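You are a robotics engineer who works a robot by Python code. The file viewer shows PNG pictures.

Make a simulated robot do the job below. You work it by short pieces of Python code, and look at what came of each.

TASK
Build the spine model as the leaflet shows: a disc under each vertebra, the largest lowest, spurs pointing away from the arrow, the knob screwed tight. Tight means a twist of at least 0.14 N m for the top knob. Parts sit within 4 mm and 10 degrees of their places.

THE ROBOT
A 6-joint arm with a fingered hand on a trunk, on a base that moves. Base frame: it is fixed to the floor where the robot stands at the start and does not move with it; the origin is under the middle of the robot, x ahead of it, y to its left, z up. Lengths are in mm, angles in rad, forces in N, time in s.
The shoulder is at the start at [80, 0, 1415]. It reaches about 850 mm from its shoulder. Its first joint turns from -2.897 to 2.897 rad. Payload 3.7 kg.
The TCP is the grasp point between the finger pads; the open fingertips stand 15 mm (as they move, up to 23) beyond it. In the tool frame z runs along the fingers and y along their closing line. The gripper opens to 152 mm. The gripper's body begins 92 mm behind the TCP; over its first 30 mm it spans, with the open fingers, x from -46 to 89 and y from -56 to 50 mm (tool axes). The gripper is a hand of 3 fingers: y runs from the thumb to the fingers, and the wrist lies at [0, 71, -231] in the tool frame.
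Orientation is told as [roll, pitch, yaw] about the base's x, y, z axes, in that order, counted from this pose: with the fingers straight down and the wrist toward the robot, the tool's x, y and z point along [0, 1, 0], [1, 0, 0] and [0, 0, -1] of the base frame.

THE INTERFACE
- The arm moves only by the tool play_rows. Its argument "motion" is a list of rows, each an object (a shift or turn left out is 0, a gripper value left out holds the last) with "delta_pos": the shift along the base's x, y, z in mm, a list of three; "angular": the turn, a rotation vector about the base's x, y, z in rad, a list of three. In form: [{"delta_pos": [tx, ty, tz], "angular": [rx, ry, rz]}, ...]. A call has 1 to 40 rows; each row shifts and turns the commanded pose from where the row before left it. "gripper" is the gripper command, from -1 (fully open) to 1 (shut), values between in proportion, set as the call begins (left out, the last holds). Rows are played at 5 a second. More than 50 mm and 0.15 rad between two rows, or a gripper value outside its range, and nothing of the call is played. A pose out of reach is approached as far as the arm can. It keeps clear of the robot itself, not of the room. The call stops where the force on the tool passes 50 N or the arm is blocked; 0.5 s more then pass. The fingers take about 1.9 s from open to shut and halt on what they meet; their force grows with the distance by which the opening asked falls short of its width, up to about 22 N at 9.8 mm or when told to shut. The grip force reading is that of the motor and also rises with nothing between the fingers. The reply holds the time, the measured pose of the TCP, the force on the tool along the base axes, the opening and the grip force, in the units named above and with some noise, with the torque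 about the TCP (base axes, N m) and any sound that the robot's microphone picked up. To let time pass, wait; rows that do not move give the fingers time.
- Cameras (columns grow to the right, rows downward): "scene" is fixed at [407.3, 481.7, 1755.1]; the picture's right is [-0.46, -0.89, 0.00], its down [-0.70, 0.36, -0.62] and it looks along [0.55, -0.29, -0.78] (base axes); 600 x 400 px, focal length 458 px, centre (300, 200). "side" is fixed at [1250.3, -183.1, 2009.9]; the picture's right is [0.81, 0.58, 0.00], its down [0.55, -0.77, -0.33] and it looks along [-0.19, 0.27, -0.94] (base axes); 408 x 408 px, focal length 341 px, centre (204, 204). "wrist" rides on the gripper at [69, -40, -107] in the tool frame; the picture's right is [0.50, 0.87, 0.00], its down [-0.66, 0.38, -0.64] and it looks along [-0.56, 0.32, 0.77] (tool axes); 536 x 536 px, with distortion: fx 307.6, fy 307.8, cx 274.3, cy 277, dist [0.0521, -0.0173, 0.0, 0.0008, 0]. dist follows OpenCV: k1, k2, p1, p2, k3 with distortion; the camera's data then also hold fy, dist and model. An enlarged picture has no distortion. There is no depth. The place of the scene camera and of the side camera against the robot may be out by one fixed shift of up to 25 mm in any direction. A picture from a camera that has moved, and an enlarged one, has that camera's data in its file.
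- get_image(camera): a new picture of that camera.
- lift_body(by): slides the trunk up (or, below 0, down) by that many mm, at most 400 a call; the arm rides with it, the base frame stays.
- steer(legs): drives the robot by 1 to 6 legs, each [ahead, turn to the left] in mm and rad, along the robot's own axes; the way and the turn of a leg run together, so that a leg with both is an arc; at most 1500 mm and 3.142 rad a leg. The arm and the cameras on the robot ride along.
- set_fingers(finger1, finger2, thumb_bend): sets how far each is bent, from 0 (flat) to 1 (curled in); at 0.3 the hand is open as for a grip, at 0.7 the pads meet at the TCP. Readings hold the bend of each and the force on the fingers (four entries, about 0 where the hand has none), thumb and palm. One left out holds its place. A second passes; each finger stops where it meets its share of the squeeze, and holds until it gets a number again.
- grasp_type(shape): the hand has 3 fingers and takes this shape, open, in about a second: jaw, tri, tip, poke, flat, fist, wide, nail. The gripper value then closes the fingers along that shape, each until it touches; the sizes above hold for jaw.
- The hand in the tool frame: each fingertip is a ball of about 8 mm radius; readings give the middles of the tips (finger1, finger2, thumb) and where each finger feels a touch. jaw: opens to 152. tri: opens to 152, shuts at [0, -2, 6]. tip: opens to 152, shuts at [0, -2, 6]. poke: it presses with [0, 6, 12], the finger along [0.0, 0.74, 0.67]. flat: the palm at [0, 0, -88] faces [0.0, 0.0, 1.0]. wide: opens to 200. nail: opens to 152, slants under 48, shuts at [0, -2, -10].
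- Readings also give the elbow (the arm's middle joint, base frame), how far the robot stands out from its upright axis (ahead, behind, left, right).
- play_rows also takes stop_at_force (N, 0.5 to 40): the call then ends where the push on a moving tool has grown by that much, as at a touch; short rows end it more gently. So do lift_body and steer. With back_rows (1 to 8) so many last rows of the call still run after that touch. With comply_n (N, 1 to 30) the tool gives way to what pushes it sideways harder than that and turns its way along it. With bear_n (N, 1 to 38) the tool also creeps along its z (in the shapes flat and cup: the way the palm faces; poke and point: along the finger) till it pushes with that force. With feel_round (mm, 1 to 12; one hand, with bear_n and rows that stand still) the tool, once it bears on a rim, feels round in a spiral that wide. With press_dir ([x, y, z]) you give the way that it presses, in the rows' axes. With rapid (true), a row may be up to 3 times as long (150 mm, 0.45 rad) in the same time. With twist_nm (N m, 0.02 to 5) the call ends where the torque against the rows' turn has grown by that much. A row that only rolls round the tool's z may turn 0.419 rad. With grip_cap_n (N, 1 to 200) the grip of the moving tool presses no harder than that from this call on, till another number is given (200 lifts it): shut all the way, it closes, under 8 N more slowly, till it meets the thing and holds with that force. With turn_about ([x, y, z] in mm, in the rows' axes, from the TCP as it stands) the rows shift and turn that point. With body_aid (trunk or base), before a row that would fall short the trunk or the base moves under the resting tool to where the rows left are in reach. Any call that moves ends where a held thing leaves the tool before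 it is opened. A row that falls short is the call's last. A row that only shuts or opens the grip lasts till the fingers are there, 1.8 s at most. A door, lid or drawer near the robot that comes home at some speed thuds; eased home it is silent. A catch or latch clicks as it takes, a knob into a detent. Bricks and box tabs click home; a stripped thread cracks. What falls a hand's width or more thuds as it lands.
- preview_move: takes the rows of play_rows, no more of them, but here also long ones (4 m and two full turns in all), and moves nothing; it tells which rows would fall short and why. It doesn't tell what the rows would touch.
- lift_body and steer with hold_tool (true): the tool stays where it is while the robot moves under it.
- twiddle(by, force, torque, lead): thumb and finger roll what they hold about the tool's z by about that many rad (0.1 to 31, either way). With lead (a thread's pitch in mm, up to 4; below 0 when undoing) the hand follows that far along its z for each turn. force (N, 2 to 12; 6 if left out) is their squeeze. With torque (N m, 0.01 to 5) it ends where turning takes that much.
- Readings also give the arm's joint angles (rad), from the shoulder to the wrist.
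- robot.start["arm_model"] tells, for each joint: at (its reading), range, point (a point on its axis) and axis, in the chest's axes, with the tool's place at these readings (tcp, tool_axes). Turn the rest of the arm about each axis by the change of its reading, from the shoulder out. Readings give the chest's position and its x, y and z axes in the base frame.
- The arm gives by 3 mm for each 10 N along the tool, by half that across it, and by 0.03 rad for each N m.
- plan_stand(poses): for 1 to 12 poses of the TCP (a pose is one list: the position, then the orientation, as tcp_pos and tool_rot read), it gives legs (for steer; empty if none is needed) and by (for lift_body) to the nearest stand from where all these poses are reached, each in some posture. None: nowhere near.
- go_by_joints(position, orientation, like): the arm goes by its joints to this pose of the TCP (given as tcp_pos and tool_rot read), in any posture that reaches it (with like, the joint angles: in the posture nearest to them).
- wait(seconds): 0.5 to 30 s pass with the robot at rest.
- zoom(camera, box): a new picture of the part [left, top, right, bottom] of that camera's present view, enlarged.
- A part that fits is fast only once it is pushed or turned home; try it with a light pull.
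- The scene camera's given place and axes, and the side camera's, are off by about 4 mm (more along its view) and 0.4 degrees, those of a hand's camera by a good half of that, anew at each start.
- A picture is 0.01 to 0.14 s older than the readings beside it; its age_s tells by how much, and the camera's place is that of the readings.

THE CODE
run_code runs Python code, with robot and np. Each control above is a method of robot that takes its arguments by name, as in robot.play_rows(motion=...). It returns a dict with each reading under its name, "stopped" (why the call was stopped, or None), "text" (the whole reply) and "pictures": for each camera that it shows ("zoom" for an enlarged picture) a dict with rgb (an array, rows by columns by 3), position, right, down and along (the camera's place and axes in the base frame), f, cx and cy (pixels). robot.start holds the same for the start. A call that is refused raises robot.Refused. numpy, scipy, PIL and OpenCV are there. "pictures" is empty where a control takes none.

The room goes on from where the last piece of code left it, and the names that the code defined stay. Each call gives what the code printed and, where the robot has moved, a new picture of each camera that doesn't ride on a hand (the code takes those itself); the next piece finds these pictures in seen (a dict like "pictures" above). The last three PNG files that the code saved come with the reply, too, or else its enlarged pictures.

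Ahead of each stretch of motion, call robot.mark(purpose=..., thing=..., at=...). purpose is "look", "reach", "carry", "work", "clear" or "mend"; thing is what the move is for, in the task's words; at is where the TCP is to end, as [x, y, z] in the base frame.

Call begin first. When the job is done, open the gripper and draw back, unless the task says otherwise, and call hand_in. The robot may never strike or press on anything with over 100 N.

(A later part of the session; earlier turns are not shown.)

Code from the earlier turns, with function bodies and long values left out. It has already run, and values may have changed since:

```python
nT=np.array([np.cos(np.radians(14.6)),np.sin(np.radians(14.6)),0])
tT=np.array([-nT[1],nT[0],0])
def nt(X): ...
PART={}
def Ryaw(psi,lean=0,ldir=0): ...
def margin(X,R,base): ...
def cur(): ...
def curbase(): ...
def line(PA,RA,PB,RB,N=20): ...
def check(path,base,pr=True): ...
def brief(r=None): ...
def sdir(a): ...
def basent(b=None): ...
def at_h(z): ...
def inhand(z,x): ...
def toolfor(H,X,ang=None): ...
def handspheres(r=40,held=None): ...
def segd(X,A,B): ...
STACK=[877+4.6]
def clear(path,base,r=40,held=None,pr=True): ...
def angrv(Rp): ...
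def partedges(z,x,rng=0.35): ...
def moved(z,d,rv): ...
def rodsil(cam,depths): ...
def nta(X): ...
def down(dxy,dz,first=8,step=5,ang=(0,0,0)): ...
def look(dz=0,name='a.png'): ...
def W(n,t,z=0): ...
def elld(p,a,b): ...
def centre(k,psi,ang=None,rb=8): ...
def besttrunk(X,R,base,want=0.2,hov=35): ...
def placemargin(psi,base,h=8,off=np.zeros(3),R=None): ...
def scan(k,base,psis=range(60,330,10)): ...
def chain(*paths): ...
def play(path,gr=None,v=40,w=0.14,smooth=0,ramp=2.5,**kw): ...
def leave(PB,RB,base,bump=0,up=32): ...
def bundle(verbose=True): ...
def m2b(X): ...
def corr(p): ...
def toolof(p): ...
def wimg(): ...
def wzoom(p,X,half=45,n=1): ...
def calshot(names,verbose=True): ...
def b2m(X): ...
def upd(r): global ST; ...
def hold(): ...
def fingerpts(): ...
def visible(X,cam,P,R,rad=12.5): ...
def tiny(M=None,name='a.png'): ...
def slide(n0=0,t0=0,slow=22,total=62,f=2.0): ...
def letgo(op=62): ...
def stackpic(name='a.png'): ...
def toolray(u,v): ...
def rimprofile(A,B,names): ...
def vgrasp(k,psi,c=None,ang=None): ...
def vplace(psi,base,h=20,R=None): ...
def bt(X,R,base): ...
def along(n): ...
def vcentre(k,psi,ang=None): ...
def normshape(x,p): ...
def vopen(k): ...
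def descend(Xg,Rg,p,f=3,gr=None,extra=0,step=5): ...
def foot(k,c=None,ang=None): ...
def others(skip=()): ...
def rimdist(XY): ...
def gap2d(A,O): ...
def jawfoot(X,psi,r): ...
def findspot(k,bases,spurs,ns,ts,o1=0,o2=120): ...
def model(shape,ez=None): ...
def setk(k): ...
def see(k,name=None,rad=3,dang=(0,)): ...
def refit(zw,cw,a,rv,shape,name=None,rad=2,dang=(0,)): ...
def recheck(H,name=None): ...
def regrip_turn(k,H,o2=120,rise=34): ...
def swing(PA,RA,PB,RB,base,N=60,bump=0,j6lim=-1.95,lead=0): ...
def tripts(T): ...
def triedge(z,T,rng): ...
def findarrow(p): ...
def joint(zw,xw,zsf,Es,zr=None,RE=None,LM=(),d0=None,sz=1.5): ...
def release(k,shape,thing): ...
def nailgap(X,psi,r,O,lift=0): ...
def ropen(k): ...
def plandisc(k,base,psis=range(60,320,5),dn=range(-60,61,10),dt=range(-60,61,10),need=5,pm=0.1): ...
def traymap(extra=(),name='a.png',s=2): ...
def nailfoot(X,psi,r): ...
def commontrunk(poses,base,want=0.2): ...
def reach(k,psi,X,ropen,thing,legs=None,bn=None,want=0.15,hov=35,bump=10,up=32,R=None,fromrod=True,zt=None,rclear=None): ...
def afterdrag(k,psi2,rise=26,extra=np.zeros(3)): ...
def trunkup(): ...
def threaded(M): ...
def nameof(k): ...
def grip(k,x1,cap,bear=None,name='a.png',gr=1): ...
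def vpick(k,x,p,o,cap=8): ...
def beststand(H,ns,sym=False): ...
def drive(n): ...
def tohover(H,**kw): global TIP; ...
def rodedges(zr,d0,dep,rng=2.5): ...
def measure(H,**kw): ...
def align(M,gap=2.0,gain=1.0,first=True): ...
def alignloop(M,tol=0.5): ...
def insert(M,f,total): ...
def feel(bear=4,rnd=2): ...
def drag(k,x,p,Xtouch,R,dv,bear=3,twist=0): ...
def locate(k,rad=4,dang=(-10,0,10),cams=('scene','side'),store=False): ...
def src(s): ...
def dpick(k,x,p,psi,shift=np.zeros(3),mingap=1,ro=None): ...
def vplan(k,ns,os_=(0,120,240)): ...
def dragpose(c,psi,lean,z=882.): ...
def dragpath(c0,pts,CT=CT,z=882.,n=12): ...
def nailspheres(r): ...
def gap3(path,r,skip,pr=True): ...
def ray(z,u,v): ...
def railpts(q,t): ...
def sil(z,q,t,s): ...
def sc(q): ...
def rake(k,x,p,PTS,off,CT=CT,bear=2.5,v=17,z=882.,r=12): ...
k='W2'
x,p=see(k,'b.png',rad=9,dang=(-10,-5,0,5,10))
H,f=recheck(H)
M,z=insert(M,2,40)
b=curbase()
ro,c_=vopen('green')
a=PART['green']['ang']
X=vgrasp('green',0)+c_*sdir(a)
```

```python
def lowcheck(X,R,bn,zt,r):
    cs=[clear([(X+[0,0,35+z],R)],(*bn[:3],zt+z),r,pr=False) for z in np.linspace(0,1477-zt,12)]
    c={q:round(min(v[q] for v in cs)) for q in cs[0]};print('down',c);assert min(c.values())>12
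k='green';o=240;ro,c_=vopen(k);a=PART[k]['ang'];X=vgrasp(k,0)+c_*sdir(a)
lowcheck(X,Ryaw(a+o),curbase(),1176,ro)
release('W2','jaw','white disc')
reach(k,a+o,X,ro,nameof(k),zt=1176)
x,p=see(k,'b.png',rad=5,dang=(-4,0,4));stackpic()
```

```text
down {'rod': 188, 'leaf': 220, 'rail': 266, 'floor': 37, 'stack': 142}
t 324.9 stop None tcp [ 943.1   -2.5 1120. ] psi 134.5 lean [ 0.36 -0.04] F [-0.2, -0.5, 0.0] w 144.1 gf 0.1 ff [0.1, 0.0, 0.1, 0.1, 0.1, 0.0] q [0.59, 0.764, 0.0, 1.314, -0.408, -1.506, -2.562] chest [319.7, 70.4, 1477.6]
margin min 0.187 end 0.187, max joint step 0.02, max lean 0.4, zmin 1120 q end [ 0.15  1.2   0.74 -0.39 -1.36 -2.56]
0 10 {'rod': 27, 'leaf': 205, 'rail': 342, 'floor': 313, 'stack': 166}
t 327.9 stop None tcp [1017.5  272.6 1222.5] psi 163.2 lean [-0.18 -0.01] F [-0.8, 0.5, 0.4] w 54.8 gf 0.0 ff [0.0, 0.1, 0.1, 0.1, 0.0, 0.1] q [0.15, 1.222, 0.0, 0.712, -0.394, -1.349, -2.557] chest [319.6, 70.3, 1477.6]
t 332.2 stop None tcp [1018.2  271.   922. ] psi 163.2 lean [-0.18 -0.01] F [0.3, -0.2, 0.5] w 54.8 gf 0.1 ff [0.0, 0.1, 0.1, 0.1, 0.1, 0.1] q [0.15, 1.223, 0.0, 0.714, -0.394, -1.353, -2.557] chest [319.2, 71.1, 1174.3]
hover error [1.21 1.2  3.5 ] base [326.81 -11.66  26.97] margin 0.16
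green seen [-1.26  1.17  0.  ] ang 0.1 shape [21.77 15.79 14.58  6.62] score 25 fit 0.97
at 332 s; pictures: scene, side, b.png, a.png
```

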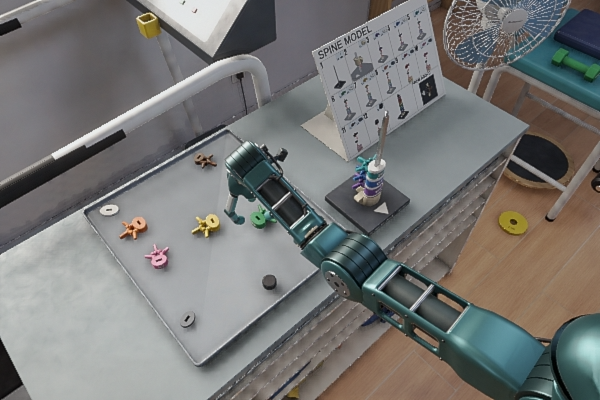

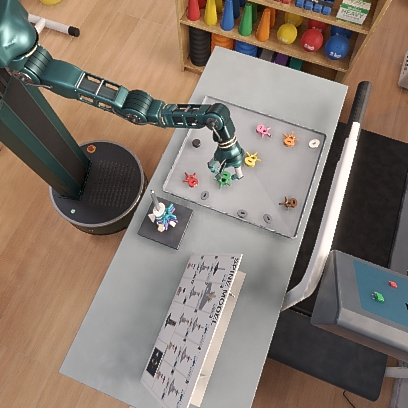

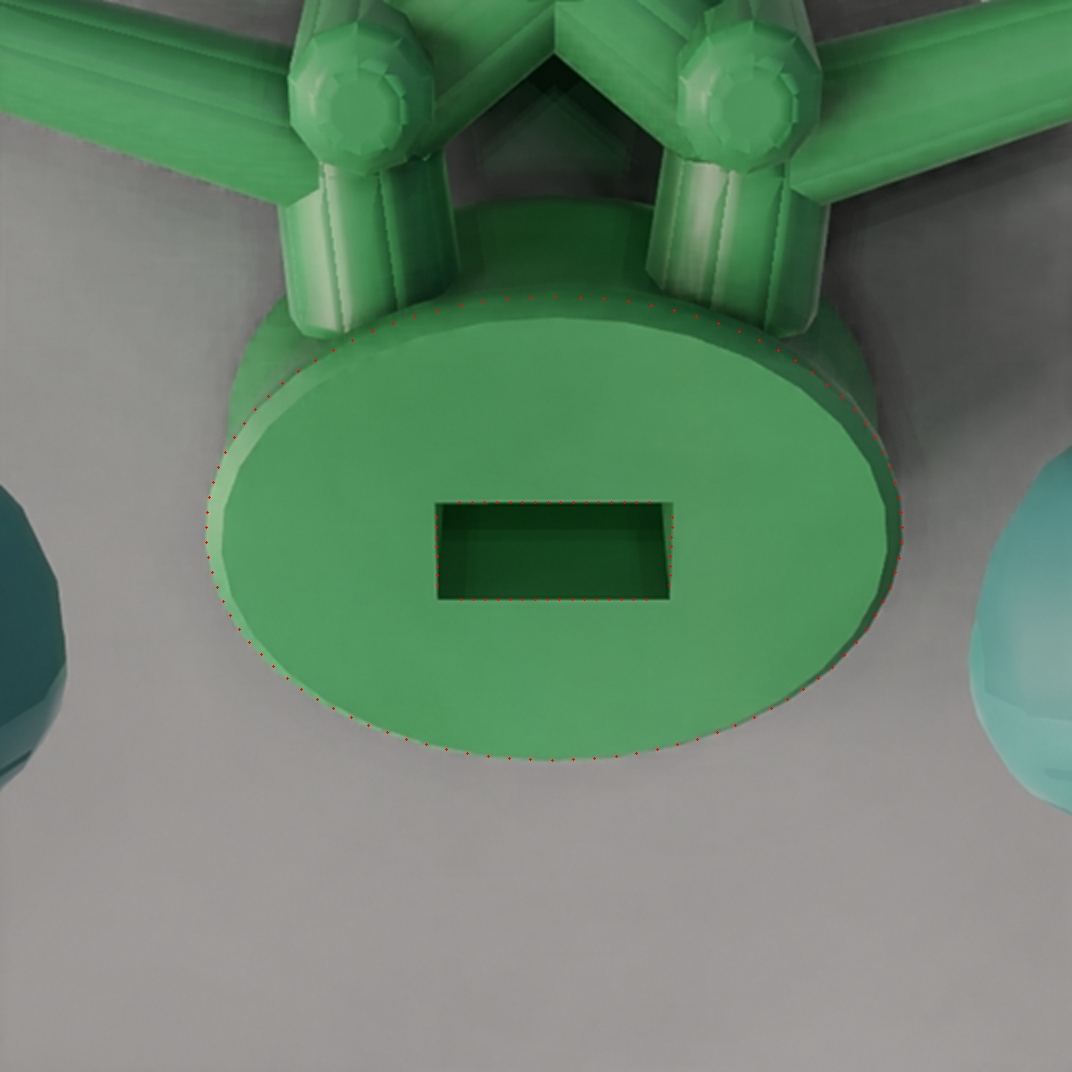

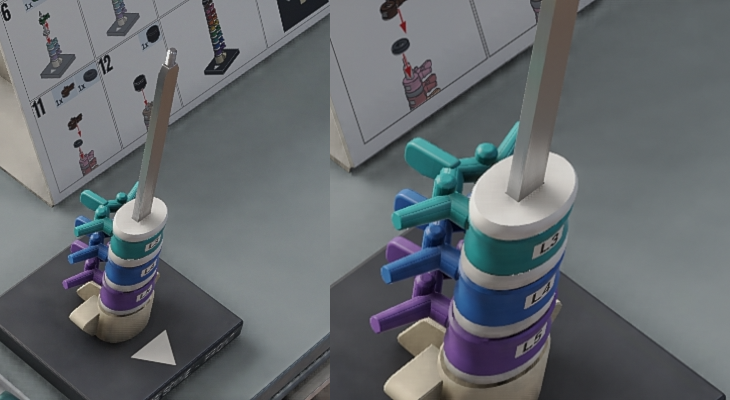

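```python
H=vpick(k,x,p,o);trunkup();H,f=recheck(H);hold();assert f>0.7
beststand(H,(295,305,315,327));tiny()
```

```text
margin 0.168
t 334.3 stop None tcp [1017.   271.4  883.1] psi 163.2 lean [-0.29  0.03] F [0.2, 0.0, -0.2] w 54.8 gf 0.0 ff [0.0, 0.1, 0.0, 0.1, 0.0, 0.0] q [0.15, 1.168, 0.0, 0.688, -0.403, -1.278, -2.525] chest [319.3, 71.1, 1174.4]
green seen [0.32 0.26 0.  ] ang -0.2 shape [21.75 15.77 14.55  6.63] score 25 fit 0.91
hand from part [-5.8  0.3 16.6]
t 336.0 stop None tcp [1017.   271.4  882.9] psi 163.2 lean [-0.31 -0.03] F [0.6, -1.0, 0.7] w 32.0 gf 6.7 ff [6.4, 5.1, 0.1, 0.0, 6.0, 0.1] q [0.15, 1.168, 0.0, 0.686, -0.403, -1.276, -2.525] chest [319.2, 71.1, 1174.4]
   w 32.0 ff [6.4, 5.1, 0.1, 0.0, 6.0, 0.1] tips [[21.9, 13.1, 5.9], [-17.8, 10.0, 6.0], [0.1, -25.3, 6.4]] touch [[16.6, 11.0, 6.8], [-11.7, 8.2, 6.4], [-1.2, -19.1, 6.1]]
moved [-1.58  6.06 -0.03] turned 1.5 tilt [0.69 0.78] fit 0.88 0.022 in hand [-0.13  0.62 -0.06]
slip [ 0.06  0.07 -0.13] [-0.33 -0.31 -0.43] fit 0.94 0.018
   w 32.0 ff [7.5, 6.2, 0.0, 0.0, 7.0, 0.0] tips [[22.4, 13.6, 6.3], [-17.8, 10.0, 6.0], [0.1, -25.3, 6.4]] touch [[16.9, 11.0, 6.6], [-12.1, 7.9, 5.8], [-0.9, -19.1, 5.6]]
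[(0.17, 295), (0.13, 305), (0.1, 315), (0.06, 327)]
at 340 s; pictures: scene, side, a.png
```

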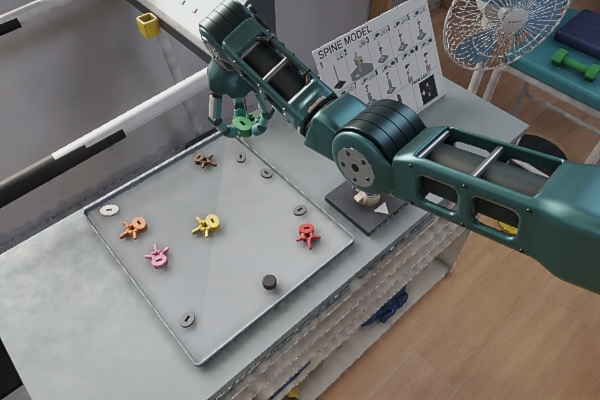

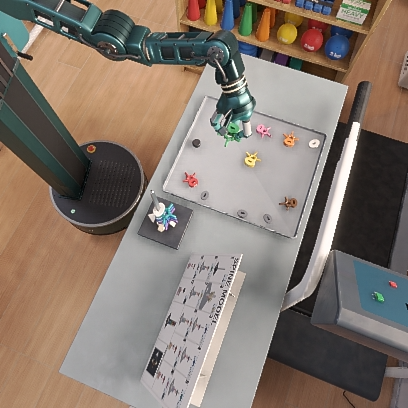

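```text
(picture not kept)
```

```python
tohover(H,top=15);M=measure(H);tiny(M)
```

```text
place psi 253 margin 0.07
margin min 0.044 end 0.044, max joint step 0.10, max lean 44.0, zmin 1184 q end [ 0.8   1.03  1.07  0.8  -1.96  1.9 ]
0 10 {'rod': 4, 'leaf': 157, 'rail': 335, 'floor': 282, 'stack': 154} 53
t 349.9 stop None tcp [ 940.5   -2.3 1188.6] psi -107.0 lean [ 1.01 -1.21] F [0.1, -0.6, -0.8] w 32.4 gf 8.3 ff [7.6, 6.4, 0.0, 0.0, 6.3, 0.0] q [0.805, 1.009, 0.0, 1.051, 0.787, -1.943, 1.873] chest [319.0, 71.6, 1477.2]
err [-0.52 -1.23  0.5 ]
fit 0.95 0.017 slip [-0.1   0.26  0.  ] rodpts 14 marks ['red']
wrist bottom [-1.11 -0.73  8.82] yaw err -0.7 tilt [0.75 0.35] | cam [ 1.16 -0.64  0.84] rms 0.87 sd [0.78 0.32 1.2 ]
both (95) bottom [-0.17 -0.69  8.73] yaw err -0.6 tilt [0.71 0.47] | cam [ 2.39 -0.47  0.57] rms 0.65 sd [0.19 0.15 0.2 ]
   arrow None
at 350 s; pictures: scene, side, a.png
```

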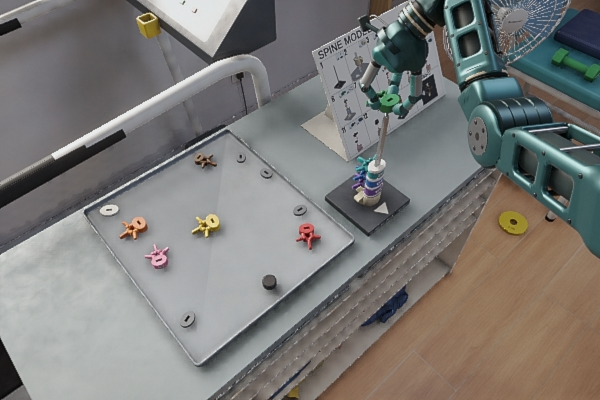

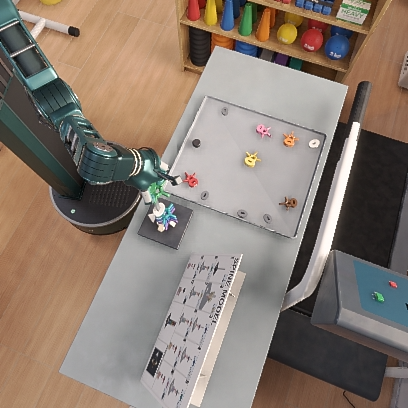

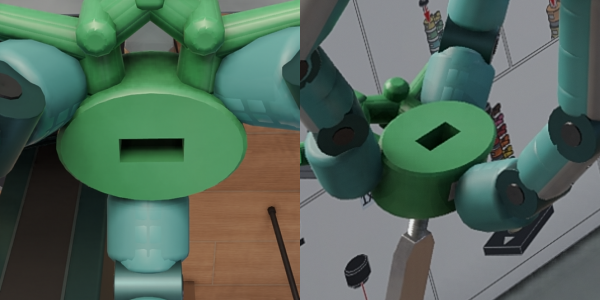

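```python
M,z=insert(M,5,66)
```

```text
fit 0.93 0.017 slip [-0.02  0.01  0.  ] rodpts 16 marks ['red']
wrist bottom [-1.96  1.12  2.66] yaw err -0.2 tilt [0.83 0.32] | cam [ 0.84 -0.8   0.4 ] rms 1.00 sd [0.7  0.23 1.08]
both (94) bottom [-0.72  1.19  3.51] yaw err -0.2 tilt [0.73 0.52] | cam [ 2.57 -0.64  0.93] rms 0.75 sd [0.17 0.13 0.18]
   arrow None
fit 0.96 0.017 slip [ 0.04 -0.03 -0.08] rodpts 17 marks ['red']
wrist bottom [-0.61  1.76  0.77] yaw err -0.2 tilt [0.8  0.26] | cam [ 1.02 -0.72  0.37] rms 0.92 sd [0.69 0.19 1.06]
both (95) bottom [0.29 1.74 0.7 ] yaw err -0.1 tilt [0.76 0.4 ] | cam [ 2.23 -0.71  0.09] rms 0.69 sd [0.15 0.11 0.16]
   arrow None
fit 0.95 0.013 slip [-0.01  0.    0.01] rodpts 17 marks ['red']
wrist bottom [-0.21 -0.47 -0.32] yaw err -0.1 tilt [0.81 0.33] | cam [ 1.22 -1.83  0.33] rms 0.93 sd [0.73 0.23 1.02]
both (94) bottom [ 0.38 -0.43  0.38] yaw err -0.1 tilt [0.74 0.42] | cam [ 2.05 -1.71  0.88] rms 0.70 sd [0.15 0.11 0.16]
   arrow None
t 357.1 stop None tcp [ 939.2   -0.5 1114.6] psi -106.5 lean [ 1.06 -1.27] F [0.6, -1.0, 0.0] w 32.3 gf 7.9 ff [7.7, 6.3, 0.0, 0.0, 6.3, 0.1] q [0.803, 0.929, 0.0, 0.937, 0.747, -1.808, 1.726] chest [319.0, 71.6, 1477.2]
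went down 65.2
   w 32.3 ff [7.7, 6.3, 0.0, 0.0, 6.3, 0.1] tips [[22.4, 13.6, 6.3], [-17.8, 10.0, 6.0], [-0.1, -24.1, 6.1]] touch [[16.8, 11.6, 5.6], [-12.4, 7.8, 6.1], [-1.3, -18.7, 6.0]]
underside now 64.8 below the tip
at 357 s; pictures: scene, side, a.png
```

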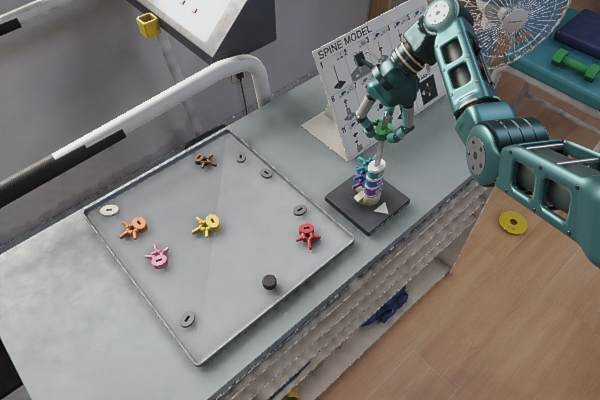

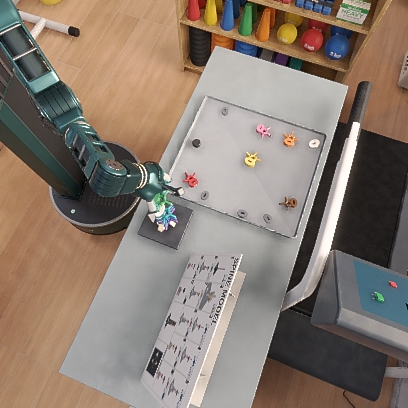

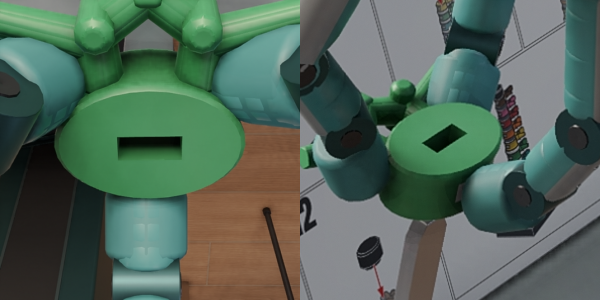

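```python
k='W1';locate(k);locate('orange');c0=m2b(PART[k]['c'])+1*nT;O=others([k])
def dgap(k,PTS):
    pts=np.vstack([np.linspace(A,B,10) for A,B in zip(PTS[:-1],PTS[1:])]);c=m2b(PART[k]['c'])
    Fs=[foot(k,c+v[0]*nT+v[1]*tT,PART[k]['ang']+v[2]-PTS[0][2]) for v in pts];O=others([k])
    return round(min(gap2d(F,O) for F in Fs),1),round(min((rimdist(F[:,:2])-F[:,2]).min() for F in Fs),1)
for zt in(1146,1106):
  bn=(*along(531)[1][:3],zt);print(basent(bn))
  for PTS in([(0,0,224,30),(-12,-65,224,24),(-85,-140,228,8)],[(0,0,226,30),(-10,-70,224,24),(-85,-145,230,8)],[(0,0,222,29),(-5,-60,222,24),(-40,-110,224,16),(-85,-145,228,8)]):
    pth=dragpath(c0,PTS);check(pth,bn);gap3(pth,12,[k]);print(round(clear(pth,bn,12,pr=False)['rail']),dgap(k,PTS),[round(margin(*q,bn)[0],2) for q in pth[::4]])
cc=m2b(PART[k]['c'])-83*nT-142*tT
print([(ps,round(margin(np.r_[cc[:2],864],Ryaw(ps),bn)[0],2),round(nailgap(cc,ps,32,O))) for ps in(212,216,220,225)]);tiny()
```

```text
W1 scene moved [ 0.06 -0.04] turned -0.0 score 23
W1 side moved [-0.08 -0.02] turned -0.7 score 19
orange scene moved [-0.03 -0.04] turned -0.4 score 25
orange side moved [0.02 0.01] turned 0.4 score 18
[531.    33.67  26.97]
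margin min 0.185 end 0.362, max joint step 0.05, max lean 30.0, zmin 873 q end [ 0.21  0.99  1.11  0.43 -1.37  2.64]
{'parts': 6.1, 'rim': 14.7, 'floor': 7.5}
20 (np.float64(35.3), np.float64(14.6)) [np.float64(0.19), np.float64(0.22), np.float64(0.25), np.float64(0.3), np.float64(0.36), np.float64(0.36)]
margin min 0.166 end 0.405, max joint step 0.05, max lean 30.0, zmin 873 q end [ 0.23  1.    1.09  0.46 -1.38  2.6 ]
{'parts': 6.8, 'rim': 14.9, 'floor': 7.5}
18 (np.float64(35.6), np.float64(14.6)) [np.float64(0.17), np.float64(0.21), np.float64(0.23), np.float64(0.28), np.float64(0.39), np.float64(0.4)]
margin min 0.180 end 0.370, max joint step 0.03, max lean 29.0, zmin 873 q end [ 0.22  0.99  1.11  0.43 -1.37  2.63]
{'parts': 9.2, 'rim': 14.2, 'floor': 7.5}
17 (np.float64(35.7), np.float64(14.6)) [np.float64(0.18), np.float64(0.2), np.float64(0.21), np.float64(0.23), np.float64(0.29), np.float64(0.34), np.float64(0.35), np.float64(0.36), np.float64(0.37)]
[531.    33.67  26.97]
margin min 0.244 end 0.327, max joint step 0.05, max lean 30.0, zmin 873 q end [ 0.21  1.06  1.13  0.42 -1.45  2.67]
{'parts': 6.1, 'rim': 14.7, 'floor': 7.5}
20 (np.float64(35.3), np.float64(14.6)) [np.float64(0.24), np.float64(0.28), np.float64(0.3), np.float64(0.32), np.float64(0.31), np.float64(0.32)]
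margin min 0.224 end 0.368, max joint step 0.05, max lean 30.0, zmin 873 q end [ 0.23  1.06  1.11  0.45 -1.46  2.63]
{'parts': 6.8, 'rim': 14.9, 'floor': 7.5}
18 (np.float64(35.6), np.float64(14.6)) [np.float64(0.22), np.float64(0.26), np.float64(0.28), np.float64(0.33), np.float64(0.34), np.float64(0.36)]
margin min 0.234 end 0.334, max joint step 0.03, max lean 29.0, zmin 873 q end [ 0.22  1.06  1.13  0.43 -1.45  2.67]
{'parts': 9.2, 'rim': 14.2, 'floor': 7.5}
17 (np.float64(35.7), np.float64(14.6)) [np.float64(0.23), np.float64(0.25), np.float64(0.26), np.float64(0.27), np.float64(0.29), np.float64(0.3), np.float64(0.31), np.float64(0.32), np.float64(0.33)]
[(212, np.float64(0.07), 40), (216, np.float64(0.14), 35), (220, np.float64(0.21), 31), (225, np.float64(0.29), 26)]
at 357 s; pictures: a.png
```

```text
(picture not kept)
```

```python
PTS=[(0,0,222,29),(-1,-35,222,26),(-8,-72,223,23),(-38,-115,228,16),(-88,-146,236,8)]
L,bn=along(530);bn=(*bn[:3],1136);pth=dragpath(c0,PTS);assert check(pth,bn)>0.1;print(gap3(pth,12,[k]),dgap(k,PTS));P0,R0_=pth[0]
Ph=P0-22*nT+8*-tT
c2=clear(line(Ph+[0,0,35],R0_,P0+[0,0,8],R0_),bn,12,pr=False)['rail'];print(c2);assert c2>8
g=gap3(line(Ph+[0,0,35],R0_,P0+[0,0,7],R0_),12,[k]);assert g['parts']>6
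lowcheck(Ph,R0_,bn,1136,12)
release('green','nail','green vertebra')
L,bn=along(530)
reach(k,222,Ph,12,'white disc',legs=[[float(L),0]],bn=bn,R=R0_,zt=1136)
x,p=see(k,'b.png',rad=6);stackpic();hold()
```

```text
margin min 0.187 end 0.496, max joint step 0.03, max lean 29.0, zmin 873 q end [ 0.24  1.03  1.06  0.54 -1.43  2.51]
{'parts': 9.9, 'rim': 14.2, 'floor': 7.5}
{'parts': np.float64(9.888583418785625), 'rim': np.float64(14.191677794942795), 'floor': np.float64(7.5)} (np.float64(35.7), np.float64(14.6))
20.473093130928206
{'parts': 20.8, 'rim': 18.7, 'floor': 14.5}
down {'rod': 278, 'leaf': 389, 'rail': 38, 'floor': 27, 'stack': 241}
t 358.0 stop None tcp [ 939.2   -0.5 1114.9] psi -106.5 lean [ 1.06 -1.27] F [-1.1, 1.2, -0.4] w 139.7 gf 0.1 ff [0.0, 0.0, 0.1, 0.0, 0.0, 0.0] q [0.803, 0.929, 0.0, 0.937, 0.747, -1.81, 1.728] chest [319.0, 71.6, 1477.2]
  >> heard: thud
margin min 0.047 end 0.178, max joint step 0.02, max lean 29.0, zmin 1115 q end [ 0.01  1.02  1.03  0.33 -0.89  2.82]
0 10 {'rod': 17, 'leaf': 217, 'rail': 346, 'floor': 311, 'stack': 146}
drive {'rod': 316, 'leaf': 447, 'rail': 239, 'floor': 368, 'stack': 378}
t 361.9 stop None tcp [1020.1  466.9 1251.3] psi -138.3 lean [ 19.03 -21.41] F [-0.6, 1.1, -0.2] w 8.4 gf 0.0 ff [0.0, 0.1, 0.0, 0.1, 0.0, 0.1] q [0.017, 1.021, 0.0, 1.03, 0.333, -0.892, 2.826] chest [317.9, 71.0, 1477.6]
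base [530.68  32.69  26.79] None
t 368.7 stop None tcp [1205.5  558.4  908.9] psi -138.4 lean [ 19.39 -21.63] F [-0.1, 0.4, -0.1] w 8.4 gf 0.1 ff [0.0, 0.0, 0.0, 0.1, 0.0, 0.1] q [0.017, 1.018, 0.0, 1.037, 0.337, -0.89, 2.826] chest [502.0, 164.4, 1135.3]
hover error [-0.13 -6.05 -2.26] base [527.23  32.55  26.79] margin 0.22
W1 seen [0.08 0.02 0.  ] ang -0.1 shape [21.83 15.27 14.5   6.54] score 26 fit 0.94
   w 8.4 ff [0.0, 0.0, 0.0, 0.1, 0.0, 0.1] tips [[10.7, 5.9, -9.5], [-10.4, 5.7, -9.2], [0.0, -12.7, -9.4]] touch None
at 369 s; pictures: scene, side, b.png, a.png
```

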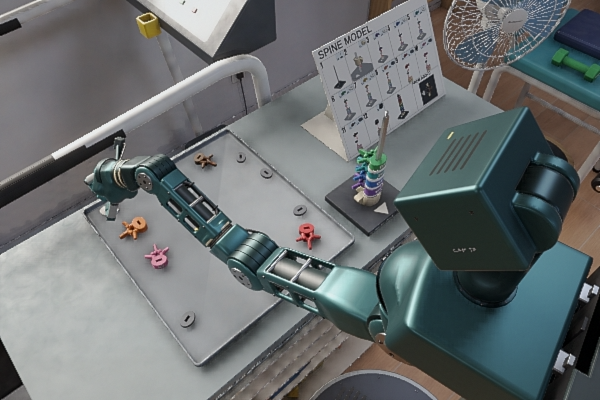

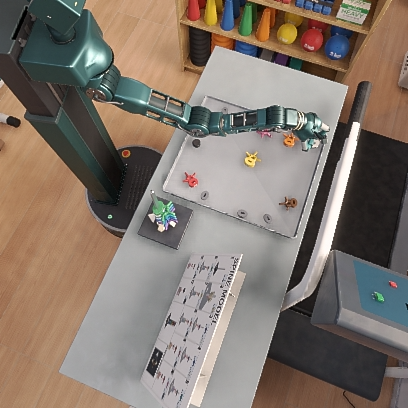

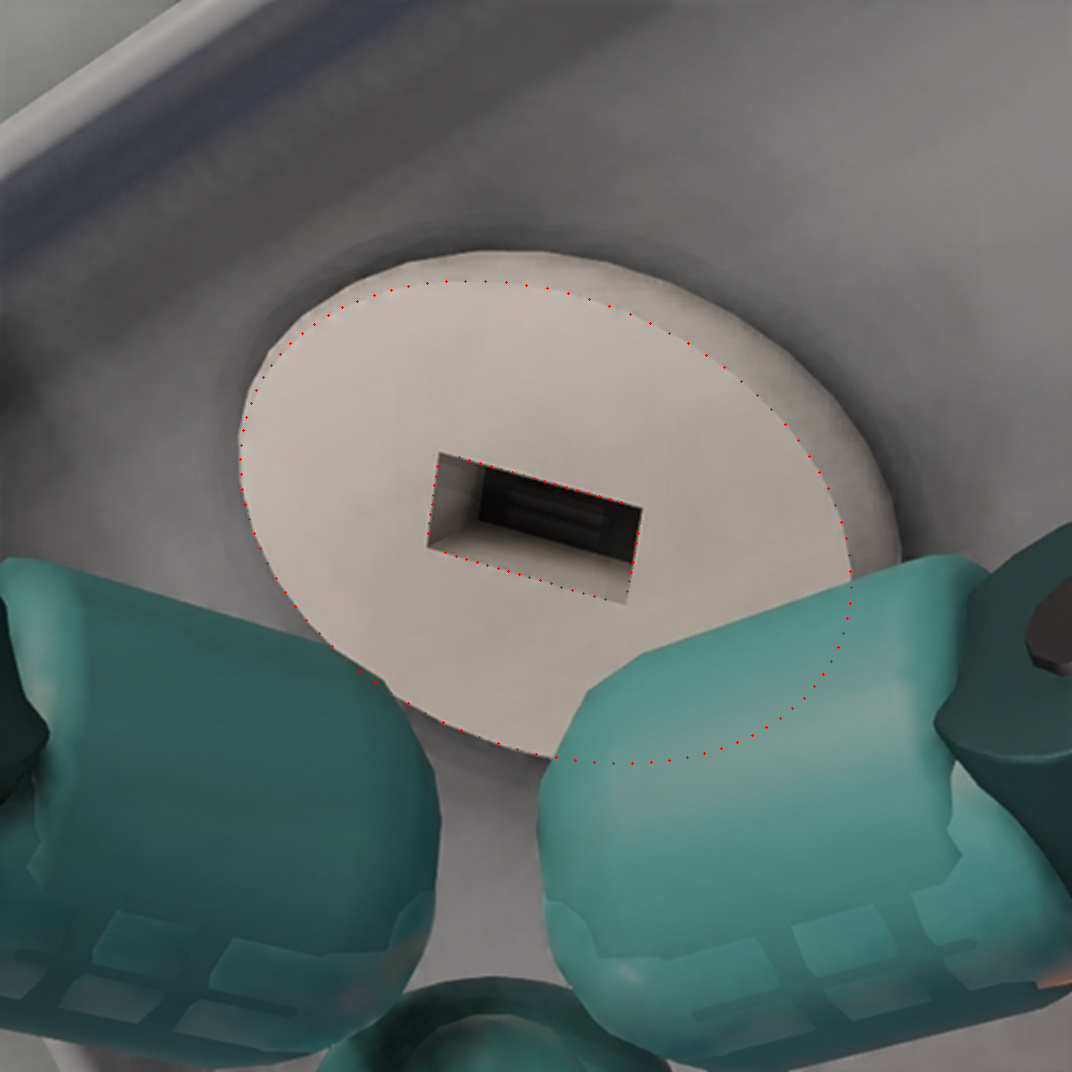

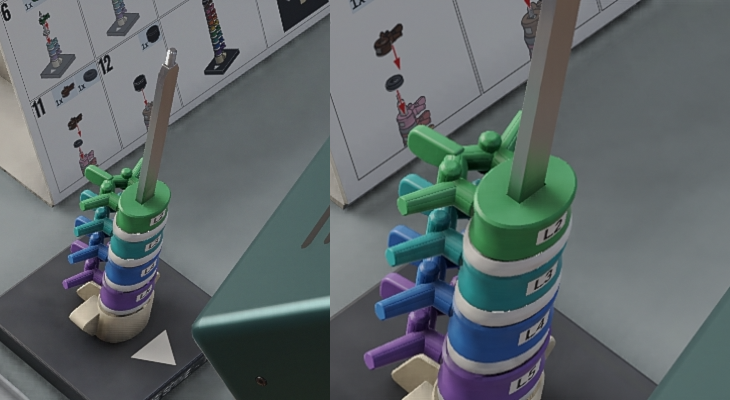

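```python
rake(k,x,p,PTS,1.8*tT+0.7*nT,v=18)
PART[k]['c']=PART[k]['c']-1.5*nT-2*tT
afterdrag(k,226);x,p=see(k,'b.png',rad=10,dang=(-15,-10,-5,0,5,10));print(nt(b2m(x[:3])),x[3]);locate('orange');tiny()
```

```text
margin min 0.158 end 0.480, max joint step 0.03, max lean 29.0, zmin 873 q end [ 0.23  1.04  1.04  0.53 -1.42  2.5 ]
{'parts': 9.9, 'rim': 14.4, 'floor': 7.5}
t 371.8 stop stopped in row 12: the force on the tool changed by as much as was asked; the commanded pose now lies on the row's line, as far along as the tool got tcp [1223.5  578.8  877. ] psi -138.3 lean [ 19.36 -21.51] F [-0.7, 0.4, -0.1] w 7.9 gf 0.1 ff [0.5, 0.3, 0.1, 0.0, 0.0, 0.0] q [0.0, 1.101, 0.0, 0.719, 0.4, -0.667, 2.728] chest [501.7, 164.3, 1135.7]
   w 7.9 ff [0.5, 0.3, 0.1, 0.0, 0.0, 0.0] tips [[9.8, 6.0, -10.7], [-9.9, 6.2, -10.3], [0.0, -12.7, -9.4]] touch [[10.8, 12.4, -2.0], None, None]
touch at [-0.74 -0.62  0.84]
t 374.8 stop None tcp [1171.7  413.9  871.9] psi -123.9 lean [ 6.55 -4.53] F [1.0, 1.3, 2.2] w 8.3 gf 0.1 ff [1.1, 1.0, 0.0, 0.0, 0.0, 0.1] q [0.23, 1.03, 0.0, 1.065, 0.531, -1.428, 2.506] chest [501.6, 164.5, 1135.7]
   w 8.3 ff [1.1, 1.0, 0.0, 0.0, 0.0, 0.1] tips [[10.4, 5.9, -10.2], [-9.9, 6.2, -10.3], [0.0, -12.7, -9.4]] touch [[11.2, 12.0, -1.6], [-11.3, 11.9, -3.2], None]
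tips went [ -88.22 -146.75   -1.88] 13 rows
margin min 0.313 end 0.313, max joint step 0.01, max lean 8.0, zmin 876 q end [ 0.19  1.15  0.93  0.33 -1.46  2.69]
t 376.5 stop None tcp [1170.2  409.   900. ] psi -134.0 lean [ 0.21 -0.2 ] F [-0.2, 0.2, -0.9] w 48.7 gf 0.0 ff [0.0, 0.0, 0.1, 0.0, 0.0, 0.0] q [0.187, 1.15, 0.0, 0.948, 0.33, -1.471, 2.693] chest [502.0, 164.3, 1135.7]
W1 seen [-2.05 -1.19  0.  ] ang -6.6 shape [21.87 15.3  14.54  6.55] score 27 fit 0.97
[1235.14  114.75  868.  ] -16.34551858896682
orange scene moved [-0.03 -0.05] turned -0.5 score 25
orange side moved [ 4.31 -3.17] turned -65.4 score 5
at 377 s; pictures: scene, side, b.png, a.png
```

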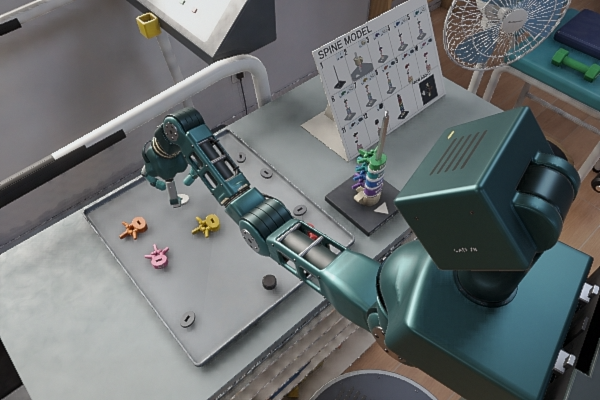

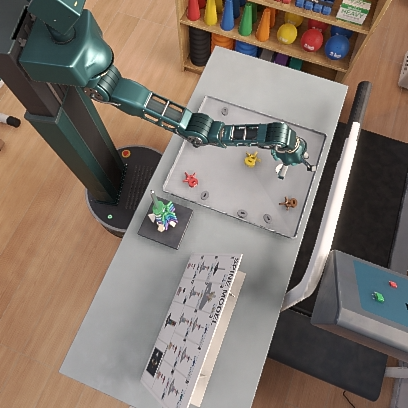

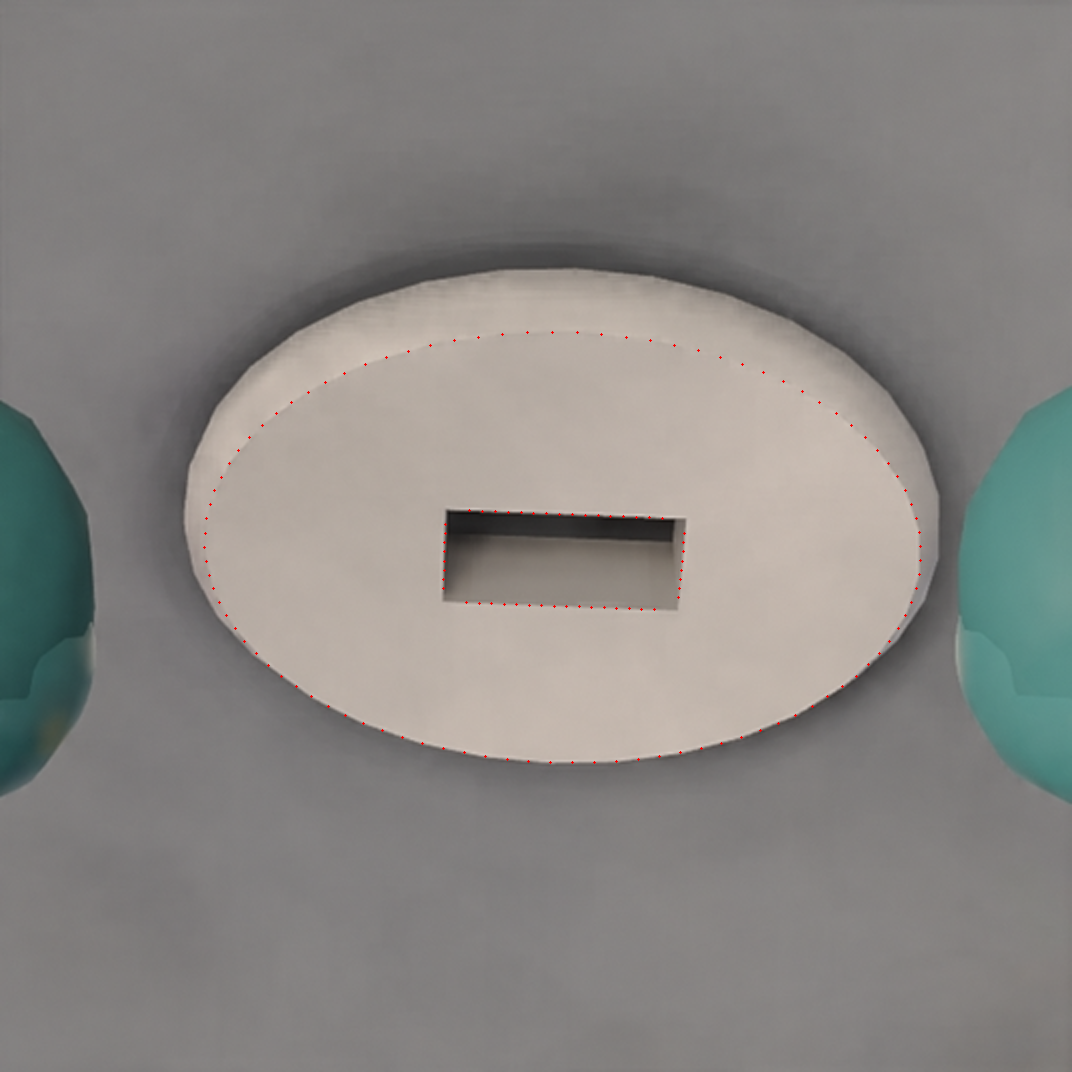

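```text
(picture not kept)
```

```python
H=dpick(k,x,p,219);trunkup();drive(318);H,f=recheck(H);hold();assert f>0.8
tohover(H,sym=True,top=15);M=measure(H);tiny(M)
```

```text
gap 26.2 margin 0.21
t 379.0 stop stopped in row 9: the force on the tool changed by as much as was asked; the commanded pose now lies on the row's line, as far along as the tool got tcp [1169.9  404.9  863.3] psi -140.9 lean [0. 0.] F [0.2, 0.5, -0.4] w 48.7 gf 0.1 ff [0.1, 0.0, 0.1, 0.0, 0.1, 0.0] q [0.176, 1.066, 0.0, 0.993, 0.25, -1.407, 2.793] chest [501.8, 164.3, 1135.7]
   w 48.7 ff [0.1, 0.0, 0.1, 0.0, 0.1, 0.0] tips [[28.0, 15.6, -10.0], [-28.4, 16.1, -9.6], [-0.7, -31.4, -10.7]] touch None
W1 seen [-0.32 -1.71  0.  ] ang -0.1 shape [21.94 15.4  14.65  6.61] score 25 fit 0.99
t 380.7 stop None tcp [1169.9  406.1  863.9] psi -140.9 lean [ 0.04 -0.04] F [-0.1, 0.5, 3.3] w 35.9 gf 5.3 ff [4.9, 5.0, 0.1, 0.0, 2.8, 0.0] q [0.176, 1.065, 0.0, 0.99, 0.25, -1.401, 2.791] chest [502.7, 164.1, 1136.4]
   w 35.9 ff [4.9, 5.0, 0.1, 0.0, 2.8, 0.0] tips [[22.2, 12.6, -11.3], [-22.0, 13.1, -10.7], [1.0, -25.8, -10.8]] touch [[17.6, 12.5, -7.3], [-18.3, 10.0, -8.6], [-2.7, -21.0, -8.9]]
moved [-1.1   0.36  0.19] turned -0.5 tilt [0.17 0.04] fit 0.95 0.009 in hand [-3.58  1.07 -9.49]
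   w 35.5 ff [3.5, 3.7, 0.0, 0.0, 1.9, 0.1] tips [[22.2, 12.6, -11.3], [-21.7, 13.5, -9.9], [1.0, -25.8, -10.8]] touch [[14.8, 12.1, -8.3], [-15.2, 9.8, -9.9], [-1.9, -19.1, -10.9]]
slip [-0.14  0.05  0.42] [-0.01  0.79 -0.28] fit 0.96 0.013
base [318.63 -12.52  26.69] None
slip [0.17 0.14 0.57] [-0.78 -0.76  0.18] fit 0.97 0.015
   w 34.3 ff [2.9, 3.7, 0.0, 0.0, 2.4, 0.1] tips [[22.1, 13.4, -10.3], [-21.7, 13.5, -9.9], [-0.4, -25.4, -10.1]] touch [[14.8, 11.7, -10.1], [-15.4, 9.7, -9.3], [-2.0, -19.4, -10.2]]
place psi 250 margin 0.16
margin min 0.133 end 0.133, max joint step 0.01, max lean 0.8, zmin 1184 q end [ 0.78  1.04  0.97  0.75 -1.87  1.88]
0 10 {'rod': 2, 'leaf': 236, 'rail': 391, 'floor': 299, 'stack': 133} 34
t 392.0 stop None tcp [ 946.1   -1.3 1167.4] psi -109.8 lean [ 0.46 -0.59] F [-0.2, -0.5, 0.1] w 34.2 gf 4.7 ff [2.8, 3.3, 0.0, 0.0, 2.2, 0.0] q [0.78, 1.011, 0.0, 0.96, 0.74, -1.847, 1.855] chest [312.6, 69.1, 1478.8]
err [ 1.5   0.32 -1.51]
fit 0.98 0.011 slip [ 0.08 -0.03 -0.07] rodpts 48 marks ['red']
wrist bottom [2.79 0.24 5.89] yaw err 0.0 tilt [ 0.05 -0.13] | cam [ 2.   -0.16 -0.07] rms 0.85 sd [0.5  0.14 0.9 ]
both (110) bottom [2.97 0.23 6.02] yaw err -0.0 tilt [ 0.05 -0.09] | cam [ 2.26 -0.18 -0.  ] rms 0.66 sd [0.12 0.08 0.13]
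   arrow None
at 392 s; pictures: scene, side, a.png
```

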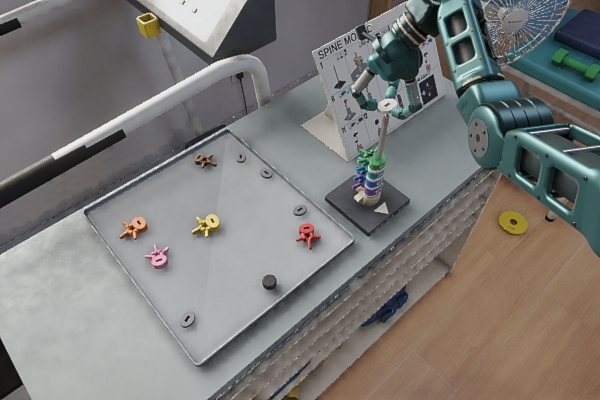

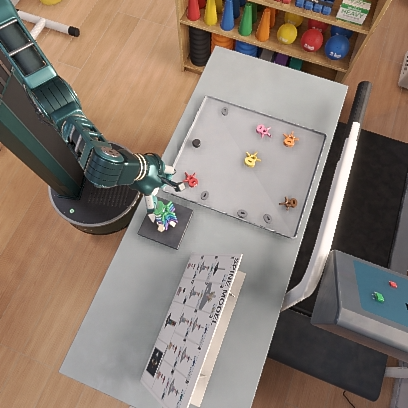

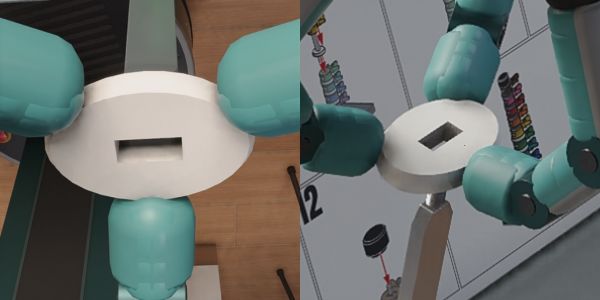

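```python
M,z=insert(M,2.5,44);vplan('yellow',(400,415,430),(120,));print(STACK)
```

```text
fit 0.95 0.015 slip [ 0.07 -0.   -0.58] rodpts 48 marks ['red']
wrist bottom [ 0.27 -0.57  4.24] yaw err 0.1 tilt [ 0.67 -0.48] | cam [ 1.52 -0.28  1.16] rms 0.82 sd [0.49 0.14 0.95]
both (109) bottom [-0.08 -0.53  4.62] yaw err 0.1 tilt [ 0.69 -0.52] | cam [ 1.06 -0.24  1.64] rms 0.63 sd [0.12 0.08 0.13]
   arrow None
fit 0.97 0.011 slip [-0.06  0.01  0.12] rodpts 48 marks ['red']
wrist bottom [0.07 0.45 0.98] yaw err -0.3 tilt [ 0.48 -0.08] | cam [ 2.   -0.08  0.48] rms 0.84 sd [0.5  0.14 0.92]
both (109) bottom [0.19 0.46 1.44] yaw err -0.3 tilt [ 0.46 -0.06] | cam [ 2.17 -0.07  0.89] rms 0.65 sd [0.13 0.08 0.13]
   arrow None
t 396.6 stop stopped in row 9: the force on the tool changed by as much as was asked; the commanded pose now lies on the row's line, as far along as the tool got tcp [ 942.8   -2.8 1147.2] psi -109.8 lean [ 0.46 -0.59] F [0.2, 0.5, -0.3] w 34.6 gf 4.8 ff [3.9, 3.9, 0.0, 0.0, 2.4, 0.1] q [0.784, 0.979, 0.0, 0.953, 0.733, -1.82, 1.827] chest [313.1, 68.9, 1478.8]
went down 14.1
   w 34.6 ff [3.9, 3.9, 0.0, 0.0, 2.4, 0.1] tips [[21.4, 11.7, -11.2], [-21.7, 13.5, -9.9], [0.3, -24.8, -10.2]] touch [[15.2, 12.3, -8.7], [-15.9, 10.7, -10.8], [-2.9, -18.8, -9.7]]
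underside now 12.7 below the tip
fit 0.97 0.010 slip [-0.08 -0.01 -0.21] rodpts 48 marks ['red']
wrist bottom [  0.51   0.01 -13.08] yaw err -0.1 tilt [-0.13 -1.3 ] | cam [ 0.94 -0.9  -0.35] rms 0.80 sd [0.47 0.13 0.89]
both (111) bottom [  0.48  -0.01 -13.38] yaw err -0.0 tilt [-0.13 -1.32] | cam [ 0.87 -0.89 -0.62] rms 0.62 sd [0.12 0.08 0.13]
   arrow None
yellow ro 35.0 gap 50 rim 159
o 120 psi 212:  400: 0.13@1256/0.19 415: 0.15@1316/0.17 430: 0.16@1336/0.14
[1025.7]
at 397 s; pictures: scene, side, a.png
```

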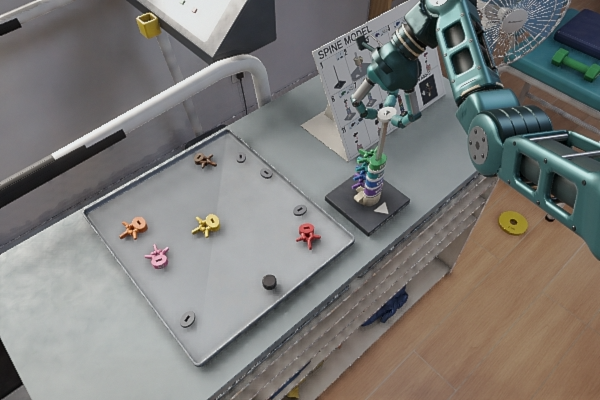

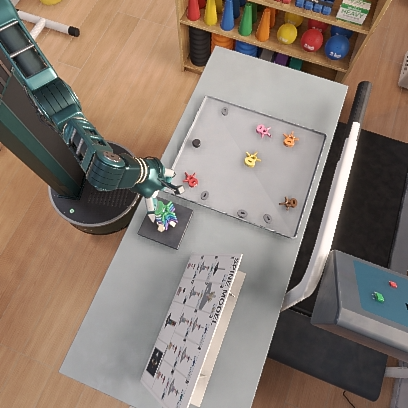

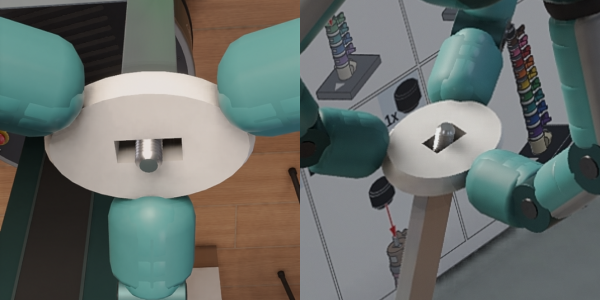

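```python
def nudge(dn,total=30,f=3.5,dt=0):
    rows=[dict(delta_pos=W(dn*.6,dt*.6,0).tolist()),dict(delta_pos=W(dn*.4,dt*.4,-0.5).tolist())]+[dict(delta_pos=[0,0,-1.5])]*2+[dict(delta_pos=[0,0,-2.])]*2
    n=int(np.ceil((total-7.5)/5));rows+=[dict(delta_pos=[0,0,-(total-7.5)/n])]*n
    z0=cur()[0][2];r=upd(robot.play_rows(motion=rows,stop_at_force=f));brief();hold();print('went down %.1f'%(z0-cur()[0][2]));return r
r=nudge(-0.9,30)
```

```text
t 399.2 stop None tcp [ 943.6   -2.  1116.3] psi -109.8 lean [ 0.46 -0.59] F [1.0, -1.2, 0.9] w 34.9 gf 5.0 ff [4.0, 3.6, 0.0, 0.0, 2.6, 0.0] q [0.78, 0.949, 0.0, 0.901, 0.721, -1.758, 1.772] chest [314.1, 67.0, 1477.6]
   w 34.9 ff [4.0, 3.6, 0.0, 0.0, 2.6, 0.0] tips [[22.3, 13.5, -10.0], [-21.1, 12.3, -10.6], [0.3, -24.8, -10.2]] touch [[15.9, 11.8, -10.3], [-15.4, 10.3, -10.4], [-1.6, -19.0, -11.2]]
went down 30.9
at 399 s; pictures: scene, side
```

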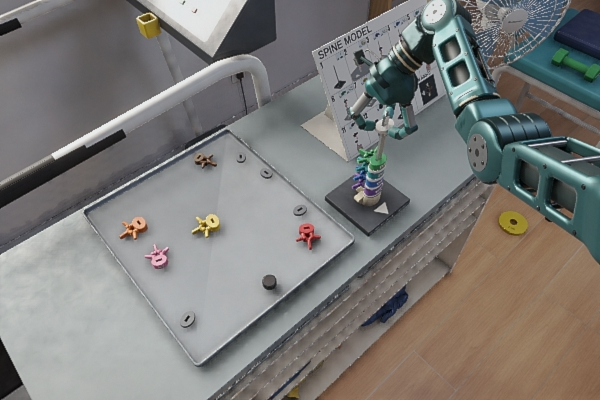

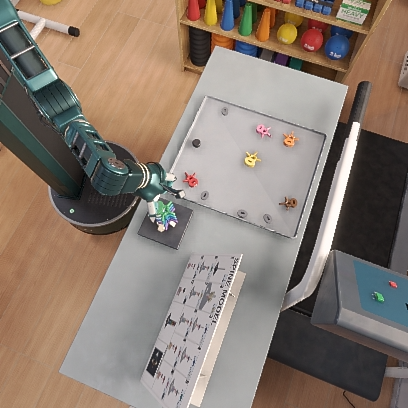

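```python
k='yellow';o=120;ro,c_=vopen(k);a=PART[k]['ang'];X=vgrasp(k,0)+c_*sdir(a)
bn=along(412)[1];zt=1296;print(margin(X,Ryaw(a+o),(*bn[:3],zt))[0],margin(X+[0,0,35],Ryaw(a+o),(*bn[:3],zt))[0]);lowcheck(X,Ryaw(a+o),bn,zt,ro)
release('W1','jaw','white disc');L,bn=along(412)
reach(k,a+o,X,ro,nameof(k),legs=[[float(L),0]],bn=bn,zt=zt)
x,p=see(k,'b.png',rad=5,dang=(-4,0,4));stackpic()
```

```text
0.16623745885689445 0.1391563119865049
down {'rod': 217, 'leaf': 300, 'rail': 191, 'floor': 37, 'stack': 211}
t 400.1 stop None tcp [ 942.7   -1.  1116. ] psi -109.7 lean [ 0.46 -0.59] F [0.3, -0.1, -0.3] w 146.3 gf 0.1 ff [0.0, 0.0, 0.0, 0.0, 0.0, 0.0] q [0.78, 0.948, 0.0, 0.904, 0.721, -1.758, 1.773] chest [313.8, 67.5, 1477.6]
margin min 0.096 end 0.140, max joint step 0.02, max lean 0.7, zmin 1100 q end [ 0.16  0.94  0.86  0.18 -1.12  2.86]
0 10 {'rod': 25, 'leaf': 213, 'rail': 315, 'floor': 219, 'stack': 128}
drive {'rod': 231, 'leaf': 305, 'rail': 238, 'floor': 219, 'stack': 225}
t 403.2 stop None tcp [ 979.9  309.6 1102. ] psi -147.6 lean [0.11 0.14] F [-0.8, 0.0, -0.1] w 54.4 gf 0.0 ff [0.0, 0.2, 0.1, 0.0, 0.0, 0.0] q [0.164, 0.948, 0.0, 0.846, 0.192, -1.122, 2.855] chest [312.7, 68.3, 1478.2]
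base [414.45   8.19  26.57] None
t 407.7 stop None tcp [1063.   350.5  919. ] psi -147.7 lean [ 0.06 -0.1 ] F [-1.2, -0.9, -0.5] w 54.4 gf 0.1 ff [0.0, 0.0, 0.1, 0.0, 0.1, 0.0] q [0.162, 0.946, 0.0, 0.848, 0.187, -1.119, 2.854] chest [395.8, 110.7, 1296.3]
hover error [ 1.51 -2.86  0.5 ] base [410.92   7.36  26.57] margin 0.17
yellow seen [-1.56 -0.09  0.  ] ang -0.4 shape [20.49 15.29 14.56  6.56] score 20 fit 0.92
at 408 s; pictures: scene, side, b.png, a.png
```

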